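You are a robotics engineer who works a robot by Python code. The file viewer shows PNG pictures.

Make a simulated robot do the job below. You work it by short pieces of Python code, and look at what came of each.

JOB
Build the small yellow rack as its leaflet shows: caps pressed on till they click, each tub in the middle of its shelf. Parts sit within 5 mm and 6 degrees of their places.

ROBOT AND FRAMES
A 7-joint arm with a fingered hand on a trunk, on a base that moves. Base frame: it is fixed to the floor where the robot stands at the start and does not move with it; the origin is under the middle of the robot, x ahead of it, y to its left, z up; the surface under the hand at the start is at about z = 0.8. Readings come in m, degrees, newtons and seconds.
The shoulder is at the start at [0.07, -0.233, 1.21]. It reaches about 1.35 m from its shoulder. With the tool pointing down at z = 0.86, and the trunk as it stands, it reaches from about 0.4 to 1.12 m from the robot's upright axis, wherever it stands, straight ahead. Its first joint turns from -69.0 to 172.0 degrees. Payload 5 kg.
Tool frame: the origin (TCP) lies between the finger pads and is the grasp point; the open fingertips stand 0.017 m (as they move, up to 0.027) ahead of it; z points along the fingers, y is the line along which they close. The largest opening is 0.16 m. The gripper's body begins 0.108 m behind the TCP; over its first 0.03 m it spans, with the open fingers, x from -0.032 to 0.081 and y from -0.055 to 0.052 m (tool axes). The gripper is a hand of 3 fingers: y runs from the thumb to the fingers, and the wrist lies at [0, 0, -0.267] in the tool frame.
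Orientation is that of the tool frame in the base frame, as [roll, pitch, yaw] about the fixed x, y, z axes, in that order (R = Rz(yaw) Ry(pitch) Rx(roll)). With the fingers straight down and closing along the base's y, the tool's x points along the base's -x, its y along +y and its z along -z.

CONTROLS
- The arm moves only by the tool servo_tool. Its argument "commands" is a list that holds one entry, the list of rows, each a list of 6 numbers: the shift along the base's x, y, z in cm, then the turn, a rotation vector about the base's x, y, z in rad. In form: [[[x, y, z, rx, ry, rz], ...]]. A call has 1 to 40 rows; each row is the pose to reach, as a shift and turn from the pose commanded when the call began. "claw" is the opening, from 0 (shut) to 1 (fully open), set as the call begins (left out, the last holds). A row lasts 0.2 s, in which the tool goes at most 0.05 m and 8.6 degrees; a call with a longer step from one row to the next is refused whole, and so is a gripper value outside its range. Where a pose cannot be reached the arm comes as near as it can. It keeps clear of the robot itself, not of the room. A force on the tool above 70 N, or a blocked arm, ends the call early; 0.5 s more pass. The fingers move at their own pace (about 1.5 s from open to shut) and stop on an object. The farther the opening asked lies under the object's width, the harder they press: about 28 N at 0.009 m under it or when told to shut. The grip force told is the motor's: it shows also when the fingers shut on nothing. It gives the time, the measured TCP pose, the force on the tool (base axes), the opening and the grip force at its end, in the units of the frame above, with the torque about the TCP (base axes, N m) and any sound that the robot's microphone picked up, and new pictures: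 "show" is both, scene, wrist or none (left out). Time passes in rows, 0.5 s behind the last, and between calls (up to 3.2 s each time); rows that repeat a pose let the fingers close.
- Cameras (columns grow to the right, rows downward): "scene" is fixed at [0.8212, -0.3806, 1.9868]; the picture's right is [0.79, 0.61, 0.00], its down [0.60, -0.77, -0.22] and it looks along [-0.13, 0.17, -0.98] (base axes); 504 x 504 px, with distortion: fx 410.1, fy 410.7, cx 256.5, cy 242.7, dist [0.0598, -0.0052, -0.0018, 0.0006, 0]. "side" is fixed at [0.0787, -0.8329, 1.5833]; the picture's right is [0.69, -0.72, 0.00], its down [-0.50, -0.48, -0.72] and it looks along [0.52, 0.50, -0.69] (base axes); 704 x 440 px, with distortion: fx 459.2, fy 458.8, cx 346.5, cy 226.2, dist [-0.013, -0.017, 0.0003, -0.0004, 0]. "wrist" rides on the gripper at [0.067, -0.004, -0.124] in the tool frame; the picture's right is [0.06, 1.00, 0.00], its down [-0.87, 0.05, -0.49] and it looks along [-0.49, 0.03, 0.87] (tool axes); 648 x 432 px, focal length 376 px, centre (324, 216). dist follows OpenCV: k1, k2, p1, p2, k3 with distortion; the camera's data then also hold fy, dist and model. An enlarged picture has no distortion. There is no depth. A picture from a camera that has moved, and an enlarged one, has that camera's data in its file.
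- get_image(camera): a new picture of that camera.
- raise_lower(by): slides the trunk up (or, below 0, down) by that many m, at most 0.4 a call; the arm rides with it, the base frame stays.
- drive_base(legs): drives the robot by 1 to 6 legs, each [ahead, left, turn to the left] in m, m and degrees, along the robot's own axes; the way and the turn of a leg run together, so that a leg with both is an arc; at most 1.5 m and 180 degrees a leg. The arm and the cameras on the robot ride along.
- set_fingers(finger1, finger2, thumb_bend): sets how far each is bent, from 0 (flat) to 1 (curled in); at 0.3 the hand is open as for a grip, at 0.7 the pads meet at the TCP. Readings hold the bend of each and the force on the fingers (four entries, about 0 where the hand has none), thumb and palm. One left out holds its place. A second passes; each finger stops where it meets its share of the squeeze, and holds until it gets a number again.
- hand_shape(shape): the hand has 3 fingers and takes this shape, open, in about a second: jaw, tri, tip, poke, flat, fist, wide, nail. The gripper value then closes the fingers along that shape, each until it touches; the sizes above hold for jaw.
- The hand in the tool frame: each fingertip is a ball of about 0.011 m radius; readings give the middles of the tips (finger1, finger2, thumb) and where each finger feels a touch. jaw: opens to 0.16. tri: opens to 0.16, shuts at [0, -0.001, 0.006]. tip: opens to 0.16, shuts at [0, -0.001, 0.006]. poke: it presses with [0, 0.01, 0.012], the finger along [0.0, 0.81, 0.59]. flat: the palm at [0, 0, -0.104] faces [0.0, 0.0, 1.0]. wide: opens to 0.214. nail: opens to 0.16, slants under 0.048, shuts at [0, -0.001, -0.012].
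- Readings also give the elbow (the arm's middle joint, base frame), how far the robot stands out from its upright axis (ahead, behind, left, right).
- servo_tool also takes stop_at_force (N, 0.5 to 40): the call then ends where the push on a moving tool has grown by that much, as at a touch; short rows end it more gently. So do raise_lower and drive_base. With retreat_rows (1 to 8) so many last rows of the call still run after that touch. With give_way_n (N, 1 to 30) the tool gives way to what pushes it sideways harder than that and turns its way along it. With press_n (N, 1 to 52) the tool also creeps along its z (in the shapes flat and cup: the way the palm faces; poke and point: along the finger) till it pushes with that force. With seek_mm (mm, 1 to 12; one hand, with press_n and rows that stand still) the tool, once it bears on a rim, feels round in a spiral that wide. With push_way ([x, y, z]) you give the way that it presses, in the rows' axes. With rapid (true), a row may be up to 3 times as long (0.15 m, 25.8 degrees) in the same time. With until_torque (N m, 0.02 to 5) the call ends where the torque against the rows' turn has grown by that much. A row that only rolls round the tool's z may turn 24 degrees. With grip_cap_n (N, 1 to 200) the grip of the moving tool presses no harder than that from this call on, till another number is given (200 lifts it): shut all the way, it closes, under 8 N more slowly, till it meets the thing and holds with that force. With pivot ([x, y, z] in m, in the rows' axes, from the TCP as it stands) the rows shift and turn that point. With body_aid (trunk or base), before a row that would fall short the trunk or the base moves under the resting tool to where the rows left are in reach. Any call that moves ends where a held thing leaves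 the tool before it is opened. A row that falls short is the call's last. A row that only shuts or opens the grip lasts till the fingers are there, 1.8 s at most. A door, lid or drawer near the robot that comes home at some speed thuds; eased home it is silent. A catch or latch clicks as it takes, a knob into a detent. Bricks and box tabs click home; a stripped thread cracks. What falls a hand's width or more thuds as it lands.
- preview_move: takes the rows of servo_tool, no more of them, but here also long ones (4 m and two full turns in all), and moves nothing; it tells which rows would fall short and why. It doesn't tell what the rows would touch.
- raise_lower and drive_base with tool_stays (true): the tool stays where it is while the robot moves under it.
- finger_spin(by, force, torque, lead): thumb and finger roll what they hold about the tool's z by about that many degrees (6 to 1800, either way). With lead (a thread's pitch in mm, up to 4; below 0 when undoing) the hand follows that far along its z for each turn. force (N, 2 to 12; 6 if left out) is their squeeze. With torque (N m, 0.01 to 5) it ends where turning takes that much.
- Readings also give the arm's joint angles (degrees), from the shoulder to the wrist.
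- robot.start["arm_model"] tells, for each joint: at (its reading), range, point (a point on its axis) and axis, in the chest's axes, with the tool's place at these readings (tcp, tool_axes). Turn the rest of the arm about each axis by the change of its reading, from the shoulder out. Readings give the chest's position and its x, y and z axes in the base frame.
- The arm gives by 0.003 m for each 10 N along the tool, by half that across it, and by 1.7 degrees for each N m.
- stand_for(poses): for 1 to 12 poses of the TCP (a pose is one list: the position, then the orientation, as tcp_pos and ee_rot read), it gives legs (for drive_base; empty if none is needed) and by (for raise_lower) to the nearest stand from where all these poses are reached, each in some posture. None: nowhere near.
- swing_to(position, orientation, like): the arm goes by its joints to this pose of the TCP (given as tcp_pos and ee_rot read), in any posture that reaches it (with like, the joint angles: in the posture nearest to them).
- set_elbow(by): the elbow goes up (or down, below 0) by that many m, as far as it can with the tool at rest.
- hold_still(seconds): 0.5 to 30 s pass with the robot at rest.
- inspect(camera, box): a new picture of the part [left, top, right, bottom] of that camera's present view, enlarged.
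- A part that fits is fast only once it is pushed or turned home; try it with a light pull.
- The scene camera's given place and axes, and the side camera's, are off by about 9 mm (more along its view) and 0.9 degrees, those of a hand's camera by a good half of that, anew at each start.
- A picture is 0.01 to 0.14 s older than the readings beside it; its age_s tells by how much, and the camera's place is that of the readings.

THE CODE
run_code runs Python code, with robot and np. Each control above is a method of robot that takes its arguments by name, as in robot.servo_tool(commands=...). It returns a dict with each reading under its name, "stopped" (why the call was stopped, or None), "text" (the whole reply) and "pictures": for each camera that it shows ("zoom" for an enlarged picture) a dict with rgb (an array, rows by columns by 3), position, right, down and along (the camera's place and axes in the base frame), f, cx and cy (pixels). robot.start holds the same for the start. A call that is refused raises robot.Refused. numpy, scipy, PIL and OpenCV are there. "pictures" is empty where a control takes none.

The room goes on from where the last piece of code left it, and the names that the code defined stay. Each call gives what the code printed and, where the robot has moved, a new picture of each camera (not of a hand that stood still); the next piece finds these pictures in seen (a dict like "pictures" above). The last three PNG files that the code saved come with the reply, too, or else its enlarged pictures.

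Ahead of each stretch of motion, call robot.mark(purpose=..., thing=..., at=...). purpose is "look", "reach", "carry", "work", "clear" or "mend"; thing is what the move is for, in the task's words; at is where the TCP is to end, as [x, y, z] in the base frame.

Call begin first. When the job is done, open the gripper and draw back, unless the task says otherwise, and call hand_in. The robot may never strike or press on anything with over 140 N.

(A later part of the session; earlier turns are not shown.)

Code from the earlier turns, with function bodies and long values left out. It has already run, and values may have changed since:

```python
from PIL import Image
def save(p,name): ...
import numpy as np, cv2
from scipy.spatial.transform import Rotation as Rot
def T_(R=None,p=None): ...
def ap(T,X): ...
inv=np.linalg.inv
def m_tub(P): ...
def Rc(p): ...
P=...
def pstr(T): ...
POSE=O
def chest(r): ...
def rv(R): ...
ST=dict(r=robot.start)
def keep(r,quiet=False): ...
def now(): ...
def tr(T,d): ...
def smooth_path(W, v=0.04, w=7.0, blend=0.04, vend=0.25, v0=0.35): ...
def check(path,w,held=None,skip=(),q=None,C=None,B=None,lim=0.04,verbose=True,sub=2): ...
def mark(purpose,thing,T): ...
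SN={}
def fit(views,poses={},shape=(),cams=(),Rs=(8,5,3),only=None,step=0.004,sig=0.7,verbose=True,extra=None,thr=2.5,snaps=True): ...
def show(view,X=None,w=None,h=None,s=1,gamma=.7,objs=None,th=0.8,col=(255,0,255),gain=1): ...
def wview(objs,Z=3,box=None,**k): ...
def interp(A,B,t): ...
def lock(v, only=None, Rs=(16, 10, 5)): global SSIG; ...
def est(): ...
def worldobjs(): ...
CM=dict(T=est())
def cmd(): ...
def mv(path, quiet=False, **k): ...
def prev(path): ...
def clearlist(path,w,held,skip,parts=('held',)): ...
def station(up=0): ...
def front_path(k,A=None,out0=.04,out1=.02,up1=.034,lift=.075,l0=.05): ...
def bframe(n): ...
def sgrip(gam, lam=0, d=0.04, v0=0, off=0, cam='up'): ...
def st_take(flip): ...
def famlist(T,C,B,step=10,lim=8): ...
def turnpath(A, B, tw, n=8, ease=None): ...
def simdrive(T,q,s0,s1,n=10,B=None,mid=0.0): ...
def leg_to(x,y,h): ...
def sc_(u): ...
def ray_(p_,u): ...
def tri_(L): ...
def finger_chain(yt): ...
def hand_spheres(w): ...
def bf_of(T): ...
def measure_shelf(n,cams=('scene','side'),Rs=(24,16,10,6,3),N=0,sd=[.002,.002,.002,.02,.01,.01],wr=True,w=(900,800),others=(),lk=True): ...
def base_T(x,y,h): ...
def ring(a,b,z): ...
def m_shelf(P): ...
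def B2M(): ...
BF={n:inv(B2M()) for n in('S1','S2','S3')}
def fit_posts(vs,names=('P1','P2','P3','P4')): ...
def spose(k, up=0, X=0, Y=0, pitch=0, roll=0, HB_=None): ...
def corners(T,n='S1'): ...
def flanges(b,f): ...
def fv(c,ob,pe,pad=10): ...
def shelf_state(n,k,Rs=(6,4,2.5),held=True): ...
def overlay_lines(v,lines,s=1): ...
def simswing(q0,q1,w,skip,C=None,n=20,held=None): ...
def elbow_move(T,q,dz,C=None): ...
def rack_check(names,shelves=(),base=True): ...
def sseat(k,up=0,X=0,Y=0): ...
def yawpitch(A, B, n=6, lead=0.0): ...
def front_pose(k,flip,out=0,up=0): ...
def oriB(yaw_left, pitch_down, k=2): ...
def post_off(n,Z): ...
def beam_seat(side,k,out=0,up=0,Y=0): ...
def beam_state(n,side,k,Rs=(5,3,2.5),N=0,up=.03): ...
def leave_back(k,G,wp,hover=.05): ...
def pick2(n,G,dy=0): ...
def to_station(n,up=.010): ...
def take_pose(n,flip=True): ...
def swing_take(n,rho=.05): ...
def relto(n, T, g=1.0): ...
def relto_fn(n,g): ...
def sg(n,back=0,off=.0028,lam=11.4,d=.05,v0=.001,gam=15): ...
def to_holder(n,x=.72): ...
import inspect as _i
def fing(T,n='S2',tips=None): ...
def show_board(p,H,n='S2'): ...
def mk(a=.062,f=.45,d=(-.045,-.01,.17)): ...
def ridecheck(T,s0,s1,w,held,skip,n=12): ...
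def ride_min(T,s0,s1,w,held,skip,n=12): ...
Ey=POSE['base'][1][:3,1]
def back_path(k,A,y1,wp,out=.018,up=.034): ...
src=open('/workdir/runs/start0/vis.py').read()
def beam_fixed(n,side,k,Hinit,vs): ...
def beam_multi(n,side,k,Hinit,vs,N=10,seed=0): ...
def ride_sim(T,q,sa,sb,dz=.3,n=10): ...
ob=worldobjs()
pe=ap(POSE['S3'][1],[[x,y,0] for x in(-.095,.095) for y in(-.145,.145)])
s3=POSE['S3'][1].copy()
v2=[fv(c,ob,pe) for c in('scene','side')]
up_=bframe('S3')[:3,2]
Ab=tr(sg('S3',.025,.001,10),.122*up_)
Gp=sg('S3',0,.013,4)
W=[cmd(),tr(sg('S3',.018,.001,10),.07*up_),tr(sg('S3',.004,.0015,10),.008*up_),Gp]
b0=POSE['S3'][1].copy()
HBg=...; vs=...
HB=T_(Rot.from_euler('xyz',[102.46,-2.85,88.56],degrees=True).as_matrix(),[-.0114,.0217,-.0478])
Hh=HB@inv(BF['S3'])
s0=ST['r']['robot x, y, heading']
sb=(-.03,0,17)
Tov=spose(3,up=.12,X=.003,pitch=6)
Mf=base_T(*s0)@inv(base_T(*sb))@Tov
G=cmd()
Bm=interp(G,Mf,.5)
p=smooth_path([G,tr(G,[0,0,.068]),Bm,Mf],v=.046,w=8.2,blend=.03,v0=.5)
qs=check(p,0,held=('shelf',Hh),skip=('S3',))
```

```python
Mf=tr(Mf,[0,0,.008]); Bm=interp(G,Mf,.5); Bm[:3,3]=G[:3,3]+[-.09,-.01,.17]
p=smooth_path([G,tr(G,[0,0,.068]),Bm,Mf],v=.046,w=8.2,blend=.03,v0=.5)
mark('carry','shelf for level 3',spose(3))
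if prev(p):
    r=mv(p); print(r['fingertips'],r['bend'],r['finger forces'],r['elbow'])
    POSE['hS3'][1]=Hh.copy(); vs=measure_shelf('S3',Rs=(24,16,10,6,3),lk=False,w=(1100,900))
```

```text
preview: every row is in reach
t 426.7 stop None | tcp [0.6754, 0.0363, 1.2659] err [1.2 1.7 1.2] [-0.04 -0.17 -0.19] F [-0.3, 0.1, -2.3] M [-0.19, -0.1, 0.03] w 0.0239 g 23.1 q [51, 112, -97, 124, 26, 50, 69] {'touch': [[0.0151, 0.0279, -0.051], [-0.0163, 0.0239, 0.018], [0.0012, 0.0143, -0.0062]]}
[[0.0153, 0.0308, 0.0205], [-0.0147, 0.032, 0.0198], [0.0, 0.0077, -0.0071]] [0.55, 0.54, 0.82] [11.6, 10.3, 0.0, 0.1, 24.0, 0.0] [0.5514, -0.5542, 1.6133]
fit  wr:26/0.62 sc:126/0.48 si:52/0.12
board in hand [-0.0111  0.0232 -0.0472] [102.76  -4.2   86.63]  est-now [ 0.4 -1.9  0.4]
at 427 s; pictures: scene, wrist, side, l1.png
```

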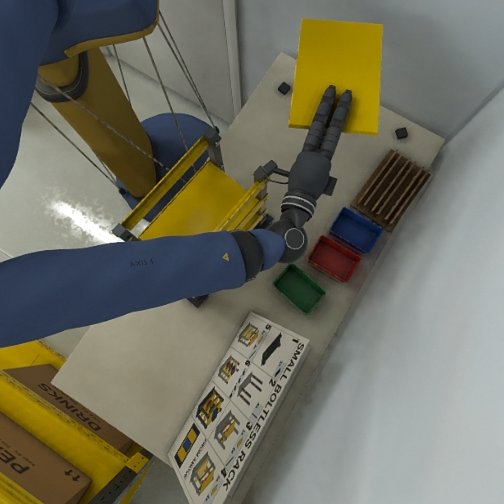

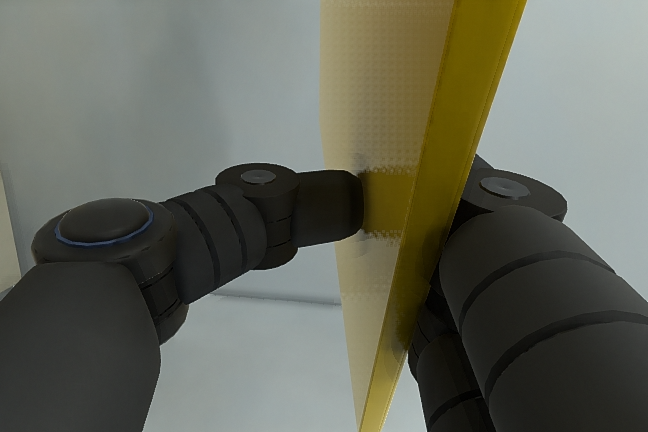

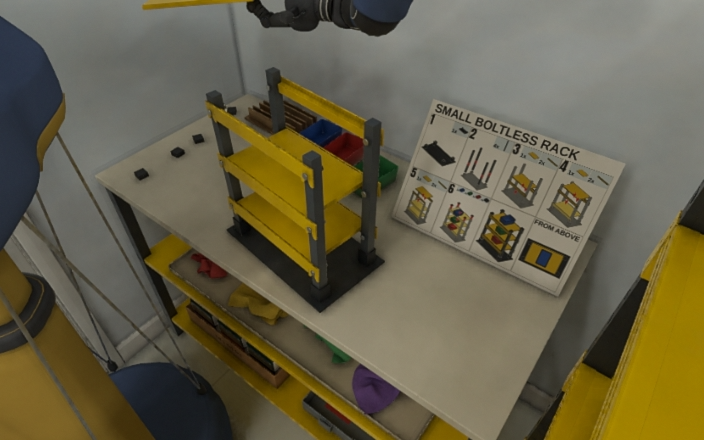

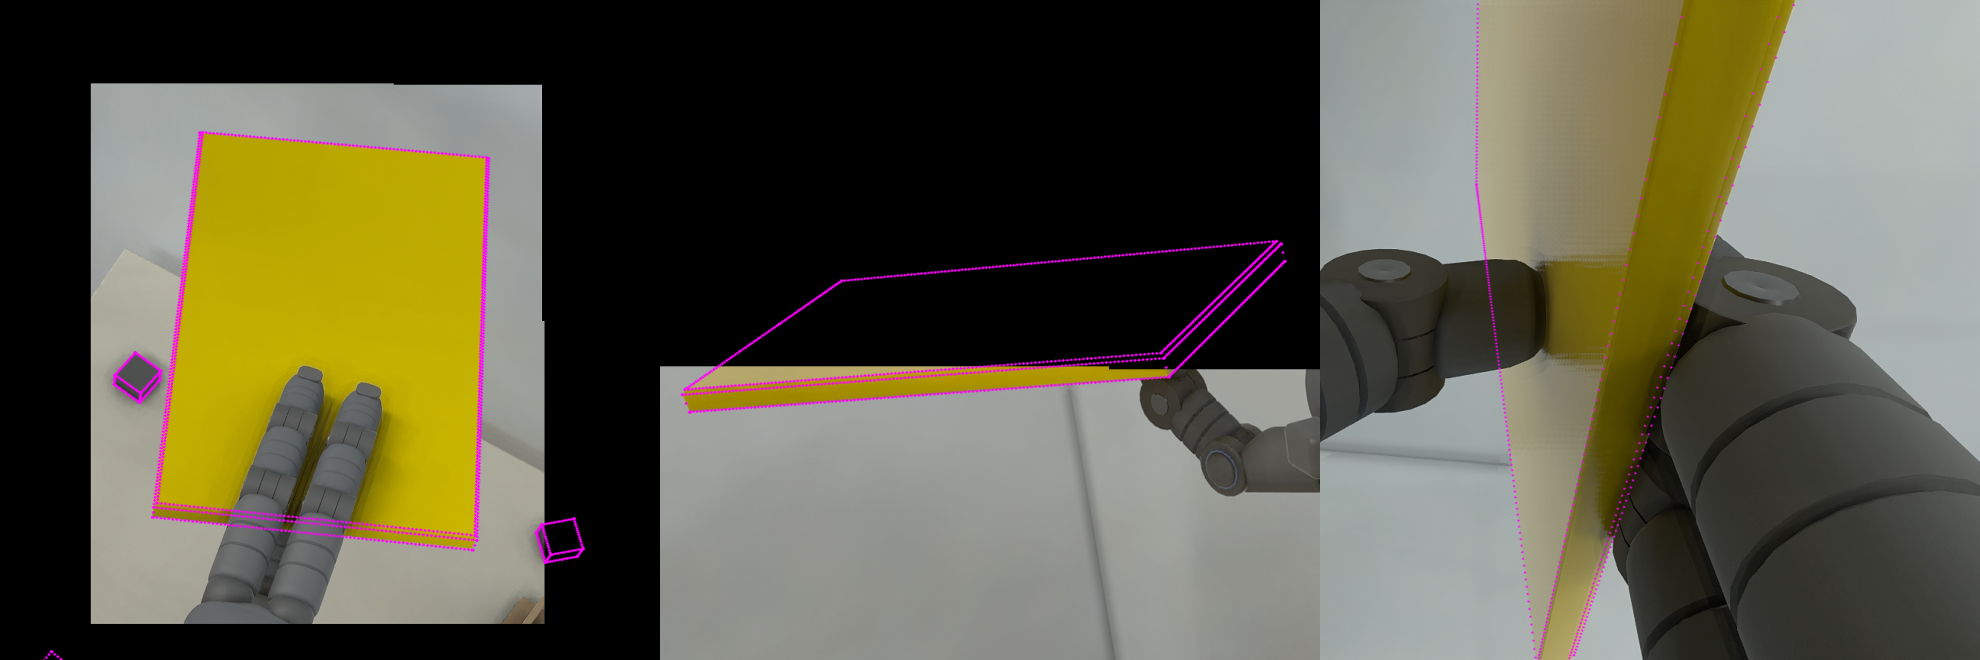

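```python
H=POSE['hS3'][1].copy(); HB=H@BF['S3']; q0=np.array(ST['r']['joint angles']); C0_=chest(ST['r']); s0=ST['r']['robot x, y, heading']
for s1 in((-.03,0,17),(-.01,0,17),(-.03,0,20),(0,0,20),(.02,0,16),(-.04,0,23)):
    D,c=ride_min(now(),s0,s1,0,('shelf',H),('S3',)); print(s1,(D@now())[:3,3].round(3),{k:v for k,v in c.items() if v[0]<55})
    W=[D@now(),spose(3,up=.085,X=.004,pitch=14),spose(3,up=.05,X=.004,pitch=14),spose(3,up=.012),spose(3),tr(spose(3),-.088*Ey+[0,0,.009])]
    p=smooth_path(W,v=.04,w=7,blend=.01); qs=check(p,0,q=q0,C=D@C0_,lim=.0,skip=('S3',))
```

```text
(-0.03, 0, 17) [ 0.544 -0.321  1.266] {'fore': (9, 'sidecam'), 'finger': (54, 'B3'), 'palm': (47, 'P3'), 'elbow': (-6, 'sidecam')}
rows 8 ikbad [] margin 20 q7 63.0 86.0 qend [  43.   97. -111.  103.   63.   58.   86.] {'fore': '16mm sidecam@0', 'elbow': '0mm sidecam@0', 'upper': '69mm sidecam@0', 'flange': '68mm P1@3'}
(-0.01, 0, 17) [ 0.564 -0.321  1.266] {'fore': (21, 'sidecam'), 'finger': (50, 'P3'), 'palm': (46, 'P3'), 'elbow': (5, 'sidecam')}
rows 9 ikbad [] margin 19 q7 62.0 84.0 qend [  42.   98. -112.  105.   64.   59.   84.] {'fore': '26mm sidecam@0', 'elbow': '10mm sidecam@0', 'upper': '74mm sidecam@0', 'flange': '67mm P1@4'}
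(-0.03, 0, 20) [ 0.56  -0.291  1.266] {'fore': (41, 'sidecam'), 'finger': (53, 'P4'), 'palm': (47, 'P3'), 'elbow': (25, 'sidecam')}
rows 9 ikbad [] margin 14 q7 63.0 88.0 qend [  45.   98. -117.  103.   69.   58.   88.] {'fore': '43mm sidecam@0', 'elbow': '27mm sidecam@0', 'flange': '67mm P1@4'}
(0, 0, 20) [ 0.59  -0.291  1.266] {'finger': (47, 'P3'), 'palm': (46, 'P3'), 'elbow': (49, 'sidecam')}
rows 9 ikbad [] margin 15 q7 61.0 85.0 qend [  45.  100. -120.  105.   69.   59.   85.] {'fore': '62mm sidecam@1', 'elbow': '46mm sidecam@1', 'flange': '68mm P1@4'}
(0.02, 0, 16) [ 0.589 -0.331  1.266] {'fore': (31, 'sidecam'), 'finger': (41, 'P3'), 'palm': (46, 'P3'), 'elbow': (15, 'sidecam')}
rows 9 ikbad [] margin 16 q7 59.0 81.0 qend [  41.   99. -113.  107.   62.   60.   81.] {'upper': '78mm sidecam@0', 'fore': '35mm sidecam@0', 'elbow': '19mm sidecam@0', 'flange': '67mm P1@4'}
(-0.04, 0, 23) [ 0.565 -0.26   1.266] {'finger': (50, 'P4'), 'palm': (49, 'P3')}
rows 9 ikbad [] margin 10 q7 65.0 90.0 qend [  49.   99. -124.  101.   74.   57.   90.] {'fore': '64mm sidecam@1', 'elbow': '48mm sidecam@1', 'flange': '68mm P1@4'}
at 427 s; pictures: none, as the robot has not moved
```

```python
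r=keep(robot.drive_base(legs=[leg_to(-.015,0,21)]),True)
print(r['stopped'],r['robot x, y, heading'],r['joint angles'],r['elbow'],r['bend'],r['finger forces'],pstr(now()),r['wrist_force'])
CM['T']=now()
vs=measure_shelf('S3',Rs=(10,6,3),w=(1200,1100))
H=POSE['hS3'][1].copy(); HB=H@BF['S3']
print('est-cmd',((est()[:3,3]-cmd()[:3,3])*1000).round(1),np.degrees(rv(est()[:3,:3]@cmd()[:3,:3].T)).round(2))
```

```text
None [-0.0221, -0.0005, 20.5] [51.0, 111.3, -97.1, 123.9, 26.4, 49.7, 69.1] [0.1887, -0.7442, 1.6086] [0.55, 0.54, 0.82] [11.5, 10.4, 0.0, 0.0, 24.0, 0.0] [ 0.5754 -0.2879  1.2661] [ 92.8  -0.2 169.7] [-0.4, 0.2, -2.5]
fit  wr:159/0.29
snap [ 0.6216  0.9399 -0.125 ] [-0.1652  0.0515  0.0813]
fit  wr:30/0.16 sc:142/0.35 si:0/0.00
board in hand [-0.0122  0.0235 -0.0463] [102.73  -4.09  86.72]  est-now [ 0.6 -0.7 -1. ]
est-cmd [ 0.6 -0.7 -1. ] [-0.05  0.04 -0.05]
at 429 s; pictures: scene, wrist, side, l1.png
```

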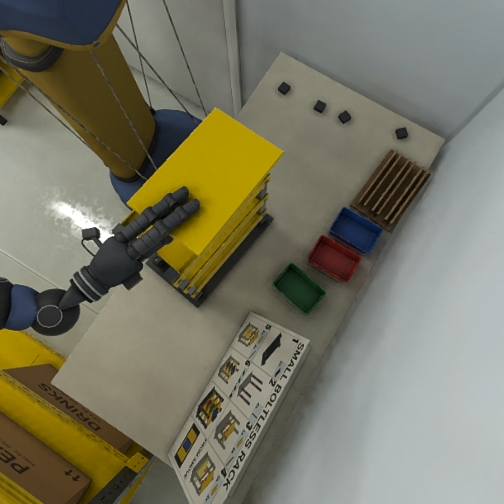

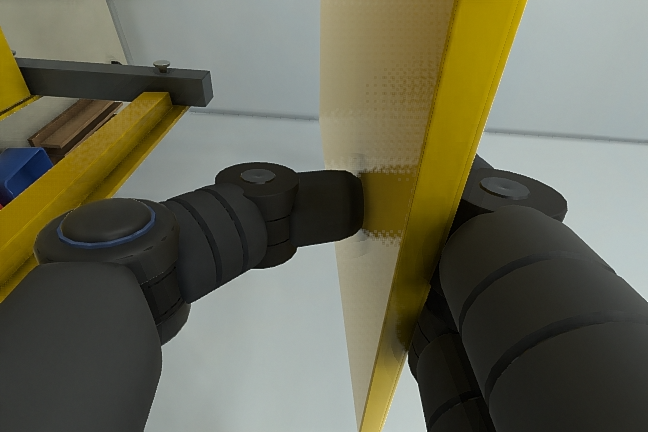

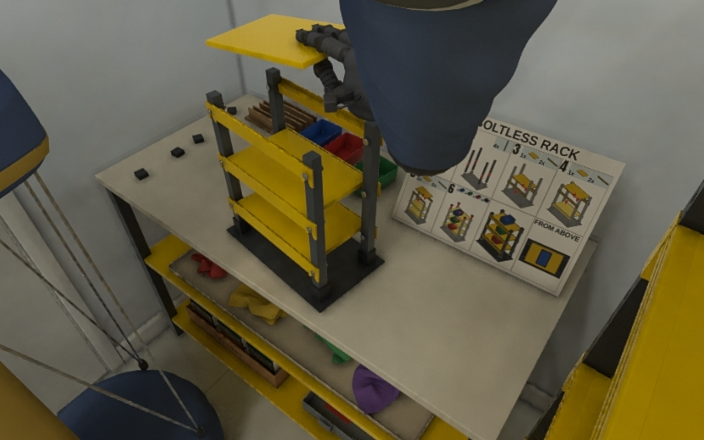

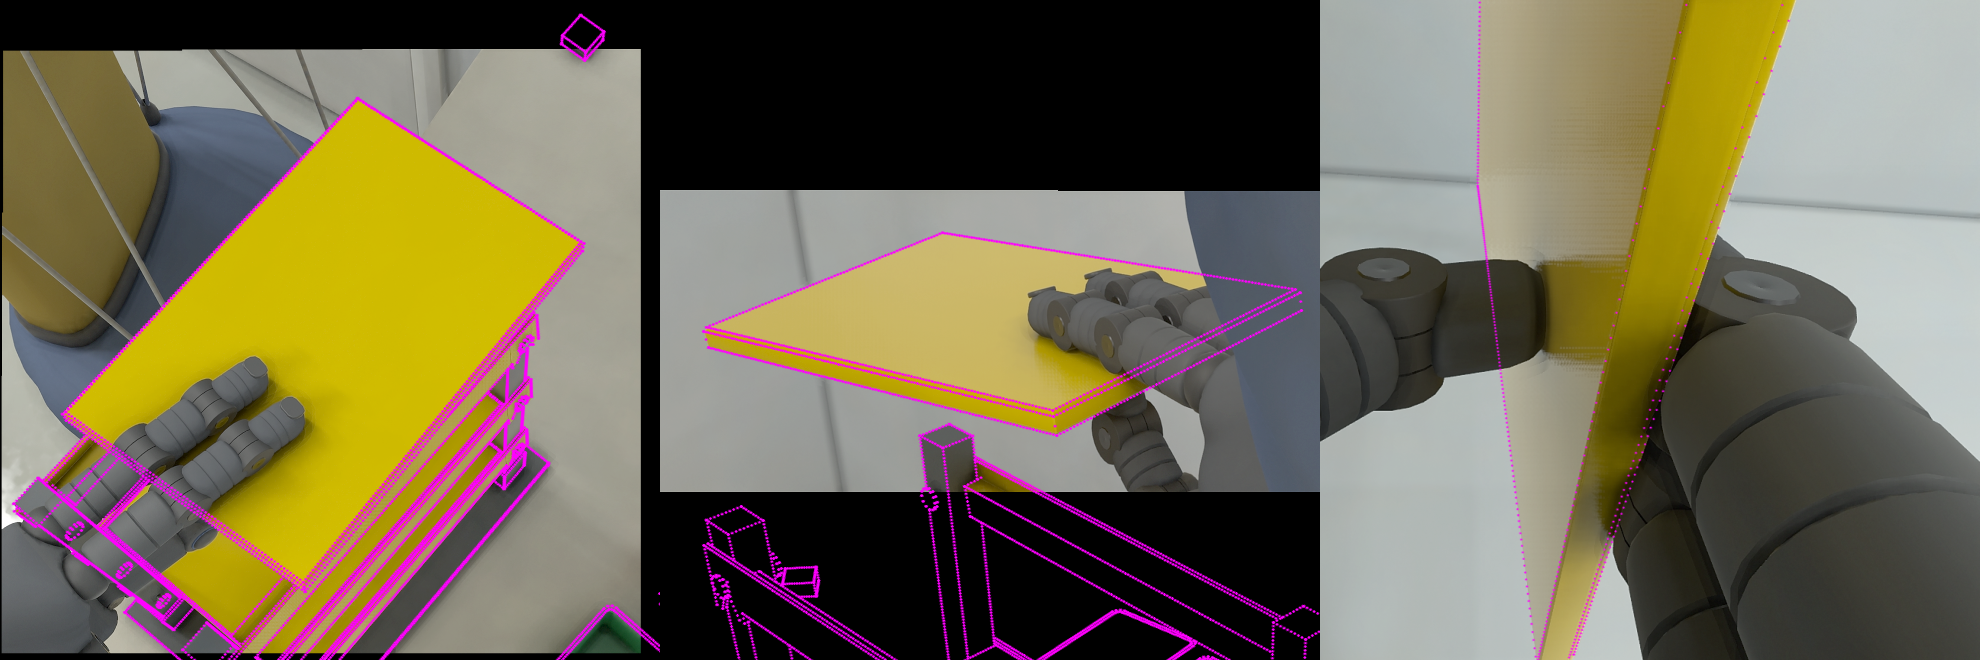

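```python
T1=spose(3,up=.040,X=-.0017,roll=5)
W=[cmd(),spose(3,up=.085,X=.003,pitch=2,roll=3),T1]
p=smooth_path(W,v=.022,w=4,blend=.02,vend=.15); qs=check(p,0,held=('shelf',H),skip=('S3',),lim=.04)
if prev(p):
    r=mv(p+[p[-1]]); print(r['bend'],r['finger forces'],r['elbow']); vs=shelf_state('S3',3)
```

```text
rows 8 ikbad [] margin 20 q7 70.0 76.0 qend [  45.  103. -112.  117.   50.   52.   76.] {'fore': '63mm sidecam@0', 'elbow': '47mm sidecam@0', 'finger': '10mm P1s2@7', 'palm': '24mm P1@7', 'flange': '67mm P1@7', 'held': '10mm P4@7', 'cam': '24mm B4h1@7'}
preview: every row is in reach
t 431.0 stop None | tcp [0.5345, -0.3208, 1.1677] err [ 0.   0.3 -0.8] [-0.33 -0.07 -0.12] F [0.4, -0.2, -1.9] M [-0.15, -0.01, -0.03] w 0.0244 g 22.0 q [51, 104, -117, 118, 46, 52, 74] {'touch': [[0.0147, 0.0274, -0.0511], [-0.0159, 0.0235, 0.0182], [0.0022, 0.015, -0.0036]]}
[0.55, 0.54, 0.84] [11.0, 9.6, 0.1, 0.0, 22.8, 0.0] [0.2344, -0.7452, 1.5627]
fit  wr:57/0.25
snap [-0.917   0.5501 -0.2624] [-0.0718 -0.0339 -0.0326]
fit  sc:144/0.56 si:132/0.29 wr:25/0.12
[[ -82.7 -127.    47.8]
 [ -81.4  126.6   47.1]
 [  76.7 -127.9   32.8]
 [  78.   125.7   32. ]]
in hand [-0.0109  0.0232 -0.0466] [102.57  -4.    87.17] est-cmd [ 0.6 -0.8 -0.7]
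at 431 s; pictures: scene, wrist, side, l1.png
```

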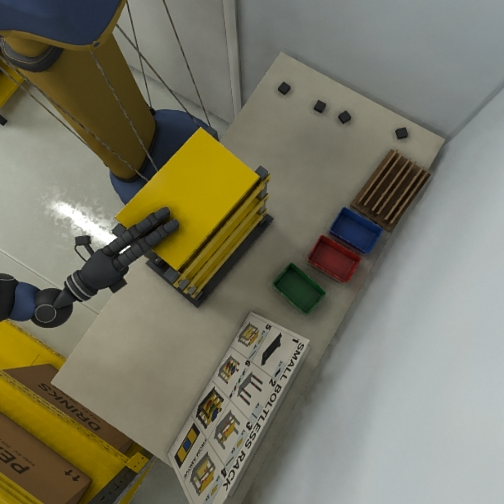

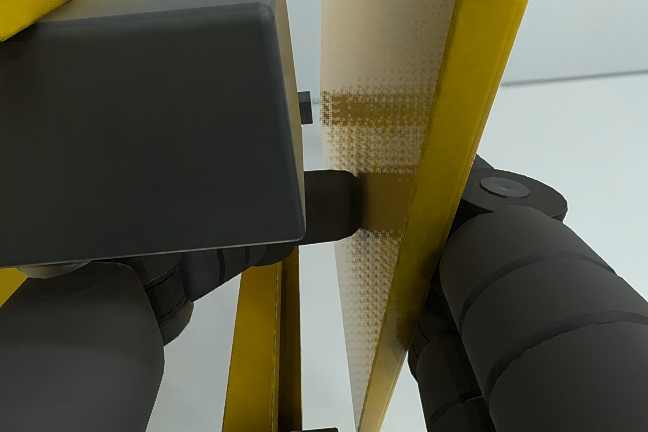

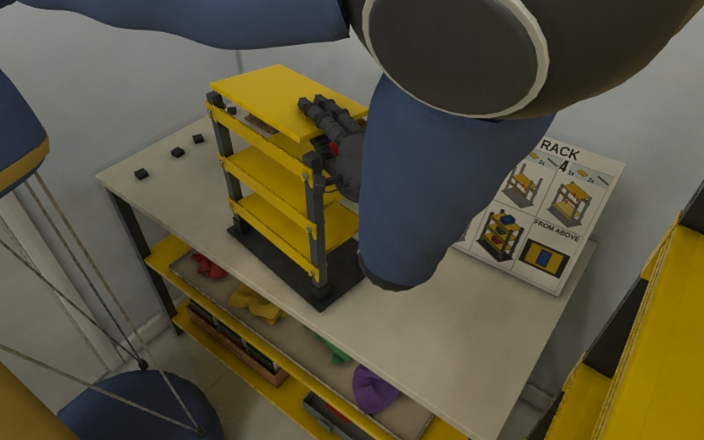

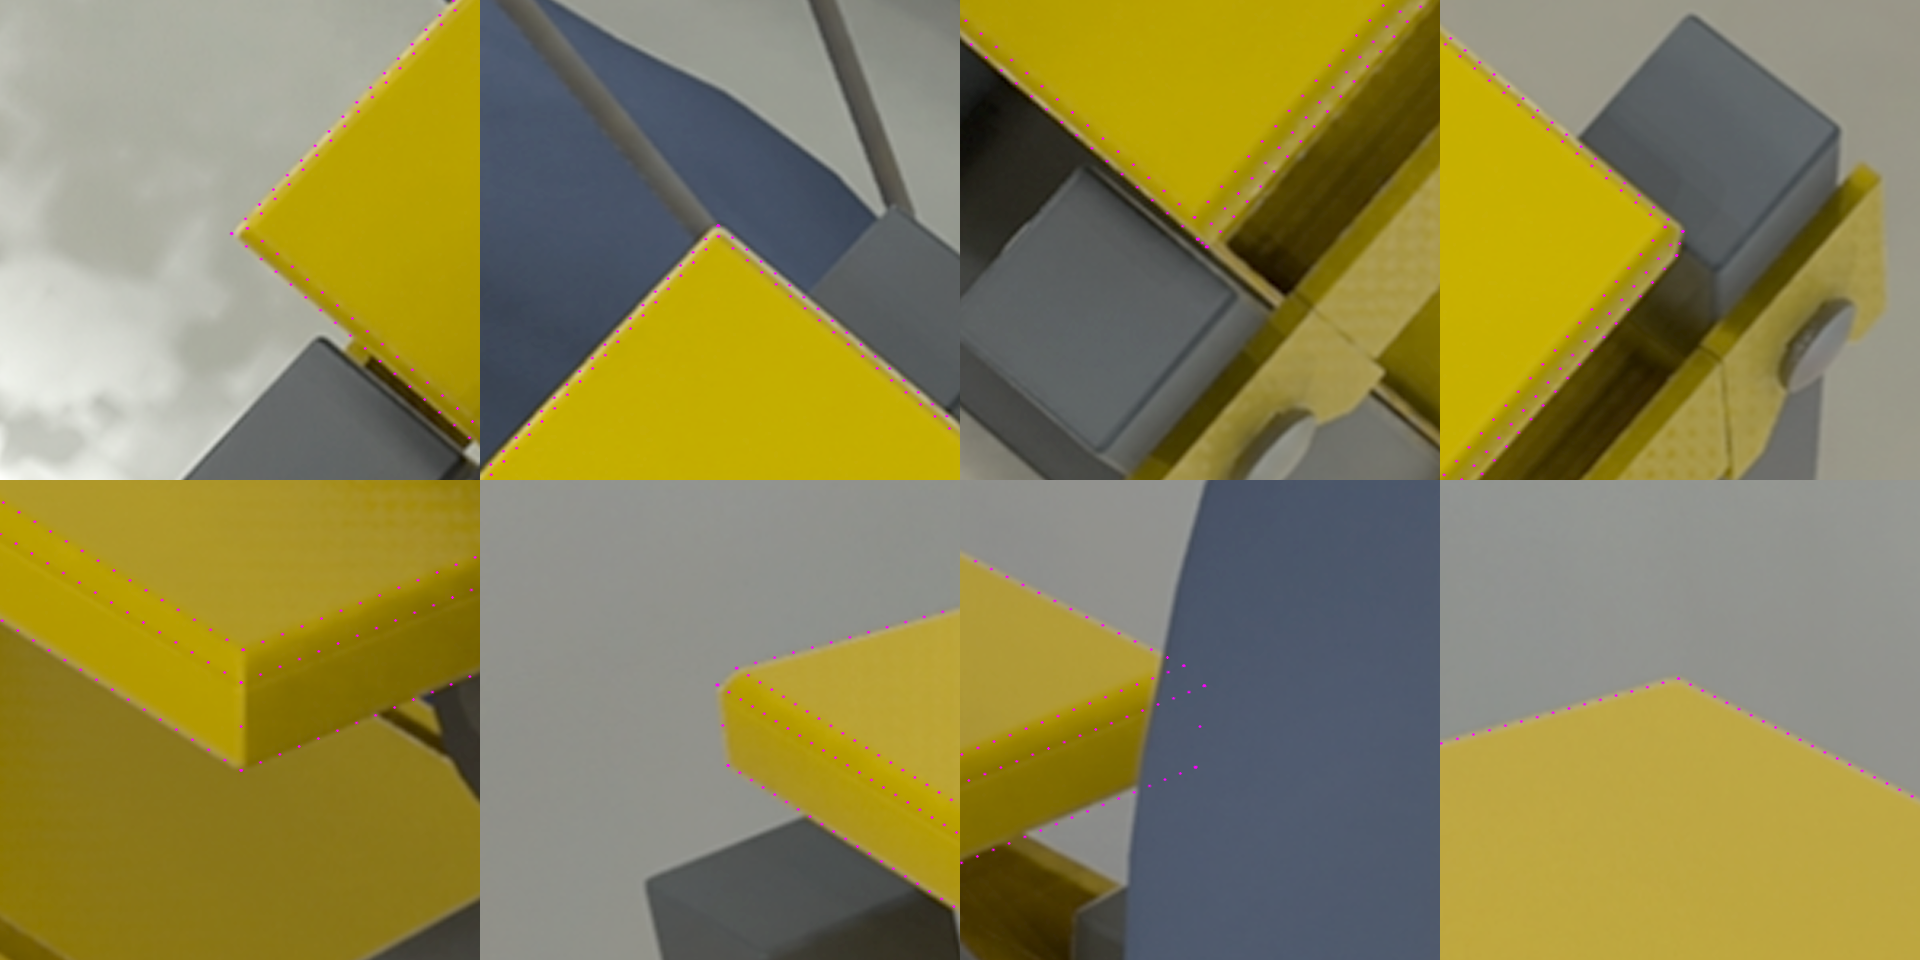

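```python
H=POSE['hS3'][1].copy(); Hc=interp(H,inv(cmd())@est()@H,.6); HB=Hc@BF['S3']
W=[cmd(),spose(3,up=.036,X=-.0017,roll=5),spose(3,up=.0135,X=-.0017,roll=5),spose(3,up=.0105,X=.0002,roll=5)]
p=smooth_path(W,v=.005,w=1.5,blend=.003); qs=check(p,0,held=('shelf',Hc),skip=('S3',),lim=.03)
r=mv(p,stop_at_force=5); print(r['bend'],r['finger forces'])
def shelf_multi(n,k,Hinit,N=8,seed=0):
    nm='h'+n; Tn=now(); pe=ap(Tn@Hinit,[[x,y,0] for x in(-.095,.095) for y in(-.15,.15)]); ob=[a for a in worldobjs() if a!=n]+[nm]
    vs=[fv(c,ob,pe) for c in('scene','side')]; rg=np.random.default_rng(seed); out=[]; Tn=est()
    for i in range(N):
        POSE[nm][1]=inv(Tn)@tr(Tn@Hinit,rg.normal(size=3)*[.0012,.0007,.0008]*(i>0))
        f=fit(vs,{nm:'full'},only=[nm],Rs=(3,2.5,2),snaps=False,verbose=False); e=np.concatenate(f['r']); out.append((int((np.abs(e)<.6).sum()),POSE[nm][1].copy()))
    out.sort(key=lambda a:-a[0])
    for sc,Hh_ in out[:3]:
        X=ap(inv(POSE['base'][1])@Tn@Hh_,[[x*P['sW']/2,y*P['sL']/2,0] for x in(-1,1) for y in(-1,1)])*1000; X[:,2]-=101.5+120*(k-1); print(sc,X.round(1).tolist())
    POSE[nm][1]=out[0][1]; Tw=Tn@out[0][1]
    ims=[np.hstack([show(v,ap(Tw,[x*P['sW']/2,y*P['sL']/2,.0045]),150,150,3.2,gamma=.7,objs=[nm])[:480,:480] for x in(-1,1) for y in(-1,1)]) for v in vs[:2]]
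    save(np.vstack(ims),'l1.png'); return vs
vs=shelf_multi('S3',3,H)
```

```text
rows 8 ikbad [] margin 27 q7 75.0 76.0 qend [  41.   99. -111.  114.   53.   51.   76.] {'elbow': '70mm unit@0', 'finger': '12mm P1s2@0', 'palm': '25mm P1@0', 'cam': '20mm B4h1@7', 'flange': '67mm P1@5', 'held': '1mm B3@7'}
t 433.8 stop None | tcp [0.5385, -0.3205, 1.139] err [ 1.1  0.3 -0.3] [-0.4   0.14  0.15] F [-0.5, -0.8, -2.1] M [-0.22, -0.01, 0.01] w 0.0245 g 23.3 q [51, 101, -119, 115, 49, 52, 74] {'touch': [[0.0159, 0.028, -0.0516], [-0.0162, 0.025, 0.0186], [0.0011, 0.0153, -0.0065]]}
[0.55, 0.54, 0.83] [11.6, 10.6, 0.0, 0.0, 24.3, 0.0]
132 [[-77.7, -126.8, 17.3], [-79.1, 126.7, 16.5], [81.9, -126.0, 4.5], [80.5, 127.6, 3.7]]
124 [[-79.3, -126.2, 19.0], [-79.0, 127.4, 16.4], [80.3, -126.5, 6.1], [80.6, 127.1, 3.6]]
122 [[-79.3, -126.1, 18.9], [-79.0, 127.5, 16.4], [80.3, -126.4, 6.1], [80.6, 127.1, 3.6]]
at 434 s; pictures: scene, wrist, side, l1.png
```

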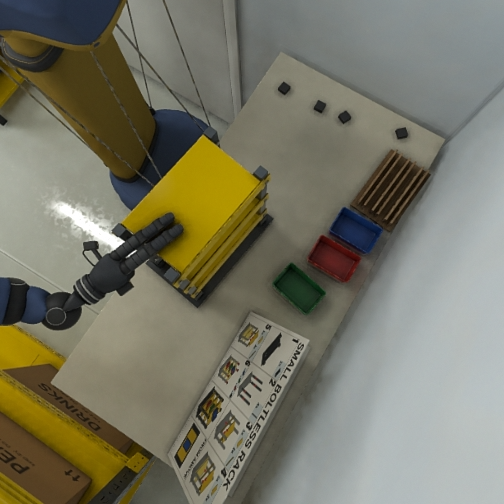

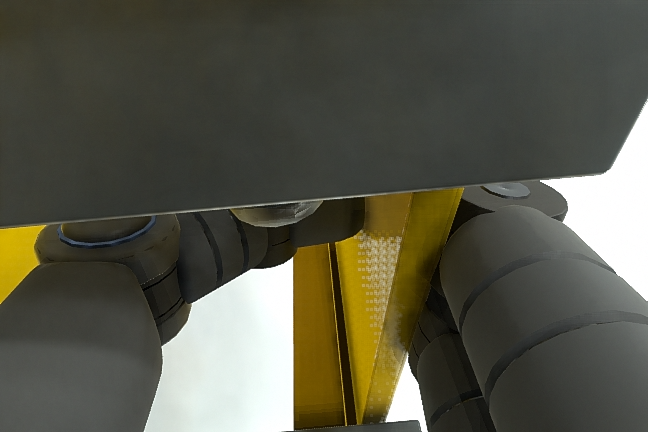

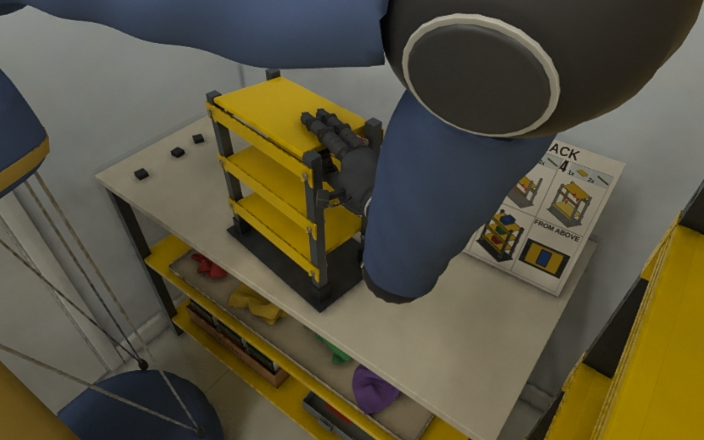

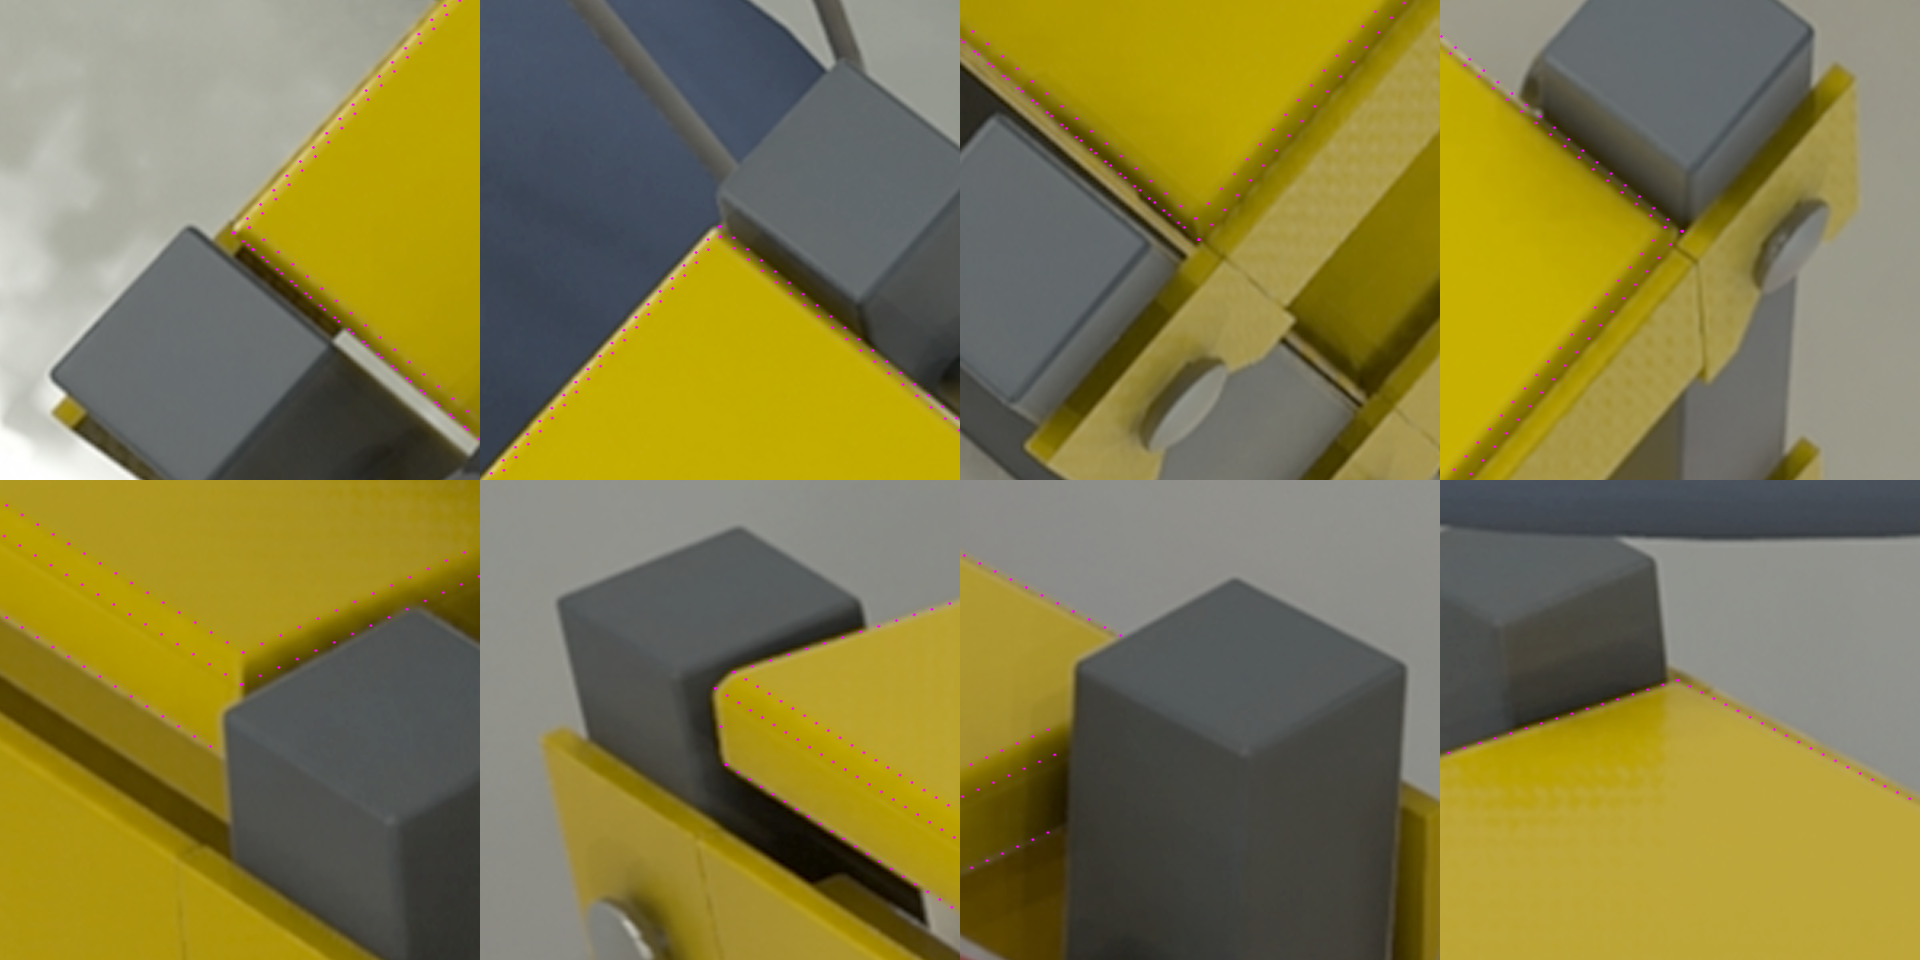

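```python
W=[cmd(),spose(3,up=.0003,X=-.0003,Y=-.0002)]
p=smooth_path(W,v=.004,w=1.3,blend=.004); print(len(p))
r=mv(p+[p[-1]]); print(r['bend'],r['finger forces'])
vs=shelf_multi('S3',3,H,N=6)
```

```text
6
t 435.4 stop None | tcp [0.5382, -0.3194, 1.1275] err [-0.3  1.7 -1.4] [-0.25  0.19 -0.09] F [-0.3, 0.0, -0.4] M [-0.23, 0.0, 0.03] w 0.0245 g 20.5 q [51, 99, -121, 113, 53, 52, 71] {'touch': [[0.0148, 0.0281, -0.0514], [-0.016, 0.0236, 0.0183], [0.0022, 0.0143, -0.0028]]}
[0.55, 0.54, 0.84] [10.7, 8.9, 0.0, 0.0, 20.2, 0.0]
114 [[-80.3, -127.3, -0.5], [-80.6, 126.3, -0.1], [79.9, -127.1, 2.0], [79.5, 126.5, 2.4]]
74 [[-80.5, -126.4, -0.4], [-80.6, 127.2, -0.2], [79.6, -126.3, 0.9], [79.5, 127.3, 1.1]]
72 [[-79.1, -126.2, 0.1], [-79.6, 127.4, 0.3], [81.0, -125.9, -0.3], [80.6, 127.7, -0.0]]
at 435 s; pictures: scene, wrist, side, l1.png
```

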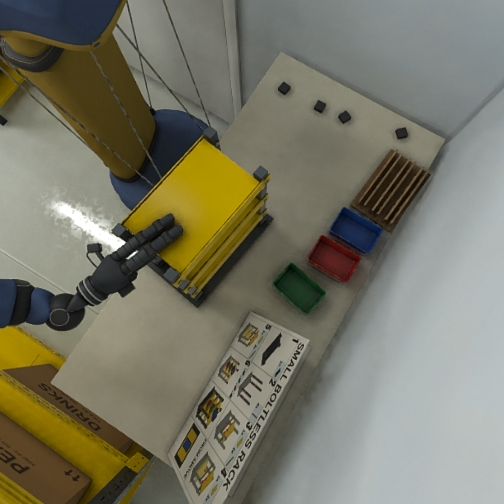

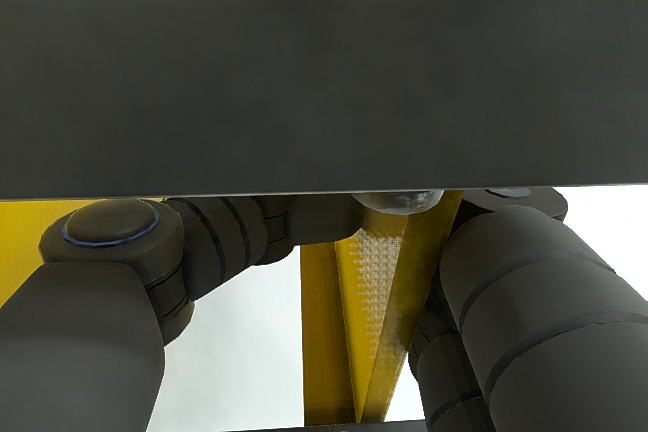

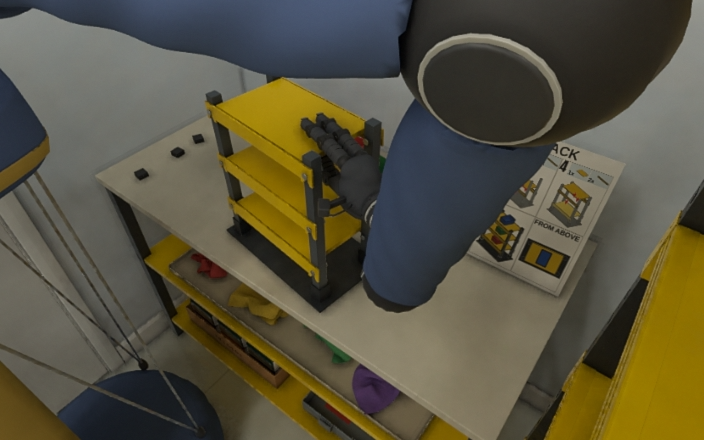

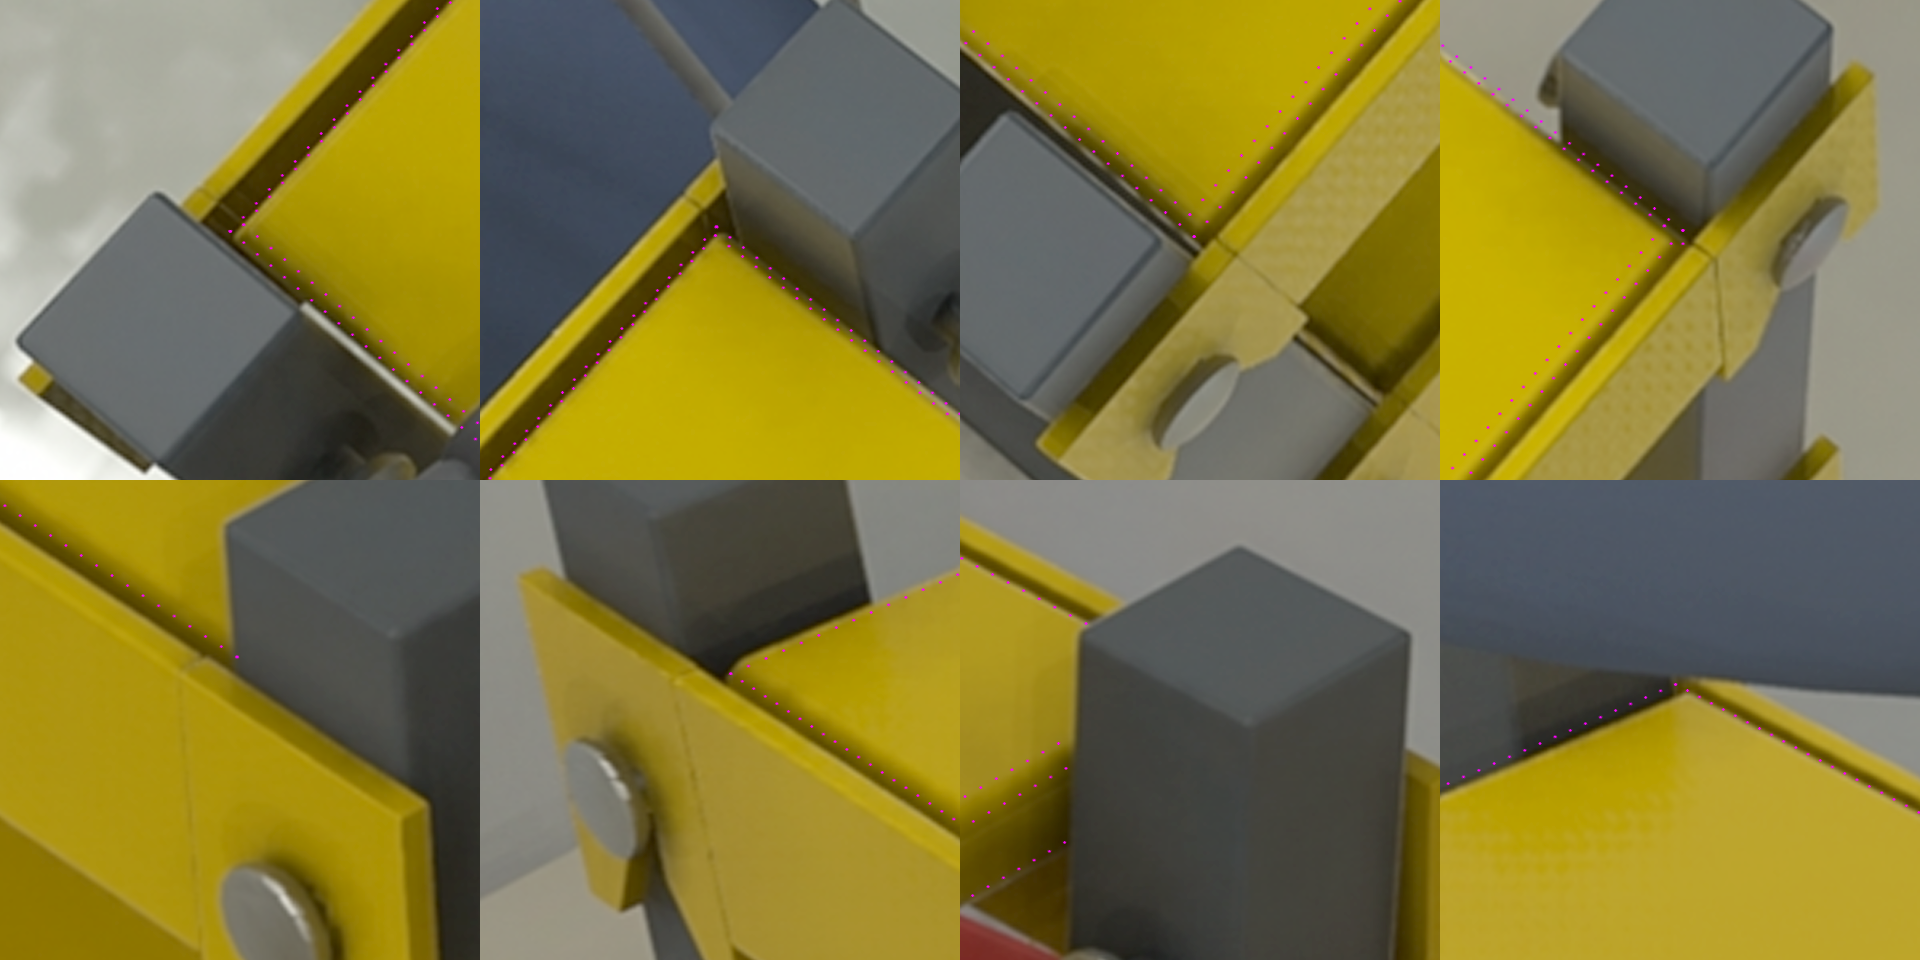

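```python
POSE['S3'][1]=sseat(3)@inv(BF['S3'])
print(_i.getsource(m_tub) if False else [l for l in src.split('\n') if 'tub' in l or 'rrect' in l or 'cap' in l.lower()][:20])
i=src.index('def m_cap'); print(src[i:src.index('def Rc')])
print(P)
im=Image.open('/workdir/runs/start0/leaf.png'); print(im.size); im.thumbnail((1900,1900)); im.save('l2.png')
```

```text
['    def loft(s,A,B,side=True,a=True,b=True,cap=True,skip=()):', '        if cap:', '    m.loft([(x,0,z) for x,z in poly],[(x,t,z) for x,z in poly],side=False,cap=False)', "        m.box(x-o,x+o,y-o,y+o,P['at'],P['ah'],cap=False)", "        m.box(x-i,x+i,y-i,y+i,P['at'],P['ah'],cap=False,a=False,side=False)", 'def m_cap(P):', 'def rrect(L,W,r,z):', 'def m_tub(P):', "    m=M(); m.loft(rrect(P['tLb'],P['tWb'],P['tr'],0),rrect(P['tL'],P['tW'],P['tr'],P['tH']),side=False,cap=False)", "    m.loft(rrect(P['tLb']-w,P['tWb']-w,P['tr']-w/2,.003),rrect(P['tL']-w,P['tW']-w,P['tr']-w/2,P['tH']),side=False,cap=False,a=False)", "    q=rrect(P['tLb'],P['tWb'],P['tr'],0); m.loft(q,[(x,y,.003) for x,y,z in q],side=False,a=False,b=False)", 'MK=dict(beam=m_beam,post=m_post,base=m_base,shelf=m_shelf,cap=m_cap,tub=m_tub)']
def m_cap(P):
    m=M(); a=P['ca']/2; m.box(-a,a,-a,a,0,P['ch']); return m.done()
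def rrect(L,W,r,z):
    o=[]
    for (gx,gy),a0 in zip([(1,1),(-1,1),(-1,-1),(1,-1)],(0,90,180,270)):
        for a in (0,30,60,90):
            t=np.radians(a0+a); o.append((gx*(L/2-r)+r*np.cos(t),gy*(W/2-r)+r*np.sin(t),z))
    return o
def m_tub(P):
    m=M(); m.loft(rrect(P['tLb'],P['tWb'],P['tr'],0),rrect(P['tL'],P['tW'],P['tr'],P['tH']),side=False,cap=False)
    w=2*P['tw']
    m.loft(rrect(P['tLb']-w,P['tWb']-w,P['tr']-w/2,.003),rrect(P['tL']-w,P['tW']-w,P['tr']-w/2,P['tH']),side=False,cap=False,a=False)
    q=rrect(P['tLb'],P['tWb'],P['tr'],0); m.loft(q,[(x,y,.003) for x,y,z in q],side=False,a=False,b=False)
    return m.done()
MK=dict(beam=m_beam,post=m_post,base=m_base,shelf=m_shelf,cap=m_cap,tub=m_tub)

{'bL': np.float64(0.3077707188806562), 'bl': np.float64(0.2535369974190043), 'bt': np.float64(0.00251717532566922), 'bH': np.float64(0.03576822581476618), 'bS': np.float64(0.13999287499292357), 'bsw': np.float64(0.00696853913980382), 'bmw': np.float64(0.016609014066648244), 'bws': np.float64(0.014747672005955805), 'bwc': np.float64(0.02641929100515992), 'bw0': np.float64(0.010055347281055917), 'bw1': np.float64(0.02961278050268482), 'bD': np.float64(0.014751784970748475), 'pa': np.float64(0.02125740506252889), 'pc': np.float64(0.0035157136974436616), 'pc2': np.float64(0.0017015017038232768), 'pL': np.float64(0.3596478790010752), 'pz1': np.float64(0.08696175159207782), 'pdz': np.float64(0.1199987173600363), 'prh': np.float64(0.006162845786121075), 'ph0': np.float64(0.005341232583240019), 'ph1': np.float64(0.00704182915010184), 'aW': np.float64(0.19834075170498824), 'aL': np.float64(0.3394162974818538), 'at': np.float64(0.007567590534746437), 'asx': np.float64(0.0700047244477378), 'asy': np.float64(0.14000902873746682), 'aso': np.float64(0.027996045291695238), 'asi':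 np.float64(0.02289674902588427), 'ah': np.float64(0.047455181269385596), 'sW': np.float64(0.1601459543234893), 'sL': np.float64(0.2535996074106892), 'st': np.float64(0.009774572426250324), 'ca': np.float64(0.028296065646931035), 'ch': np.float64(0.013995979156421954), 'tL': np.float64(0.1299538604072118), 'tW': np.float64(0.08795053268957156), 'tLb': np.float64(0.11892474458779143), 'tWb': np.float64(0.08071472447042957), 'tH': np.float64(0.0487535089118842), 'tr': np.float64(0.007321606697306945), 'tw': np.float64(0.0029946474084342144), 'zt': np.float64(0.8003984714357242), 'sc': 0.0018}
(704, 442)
at 435 s; pictures: l2.png
```

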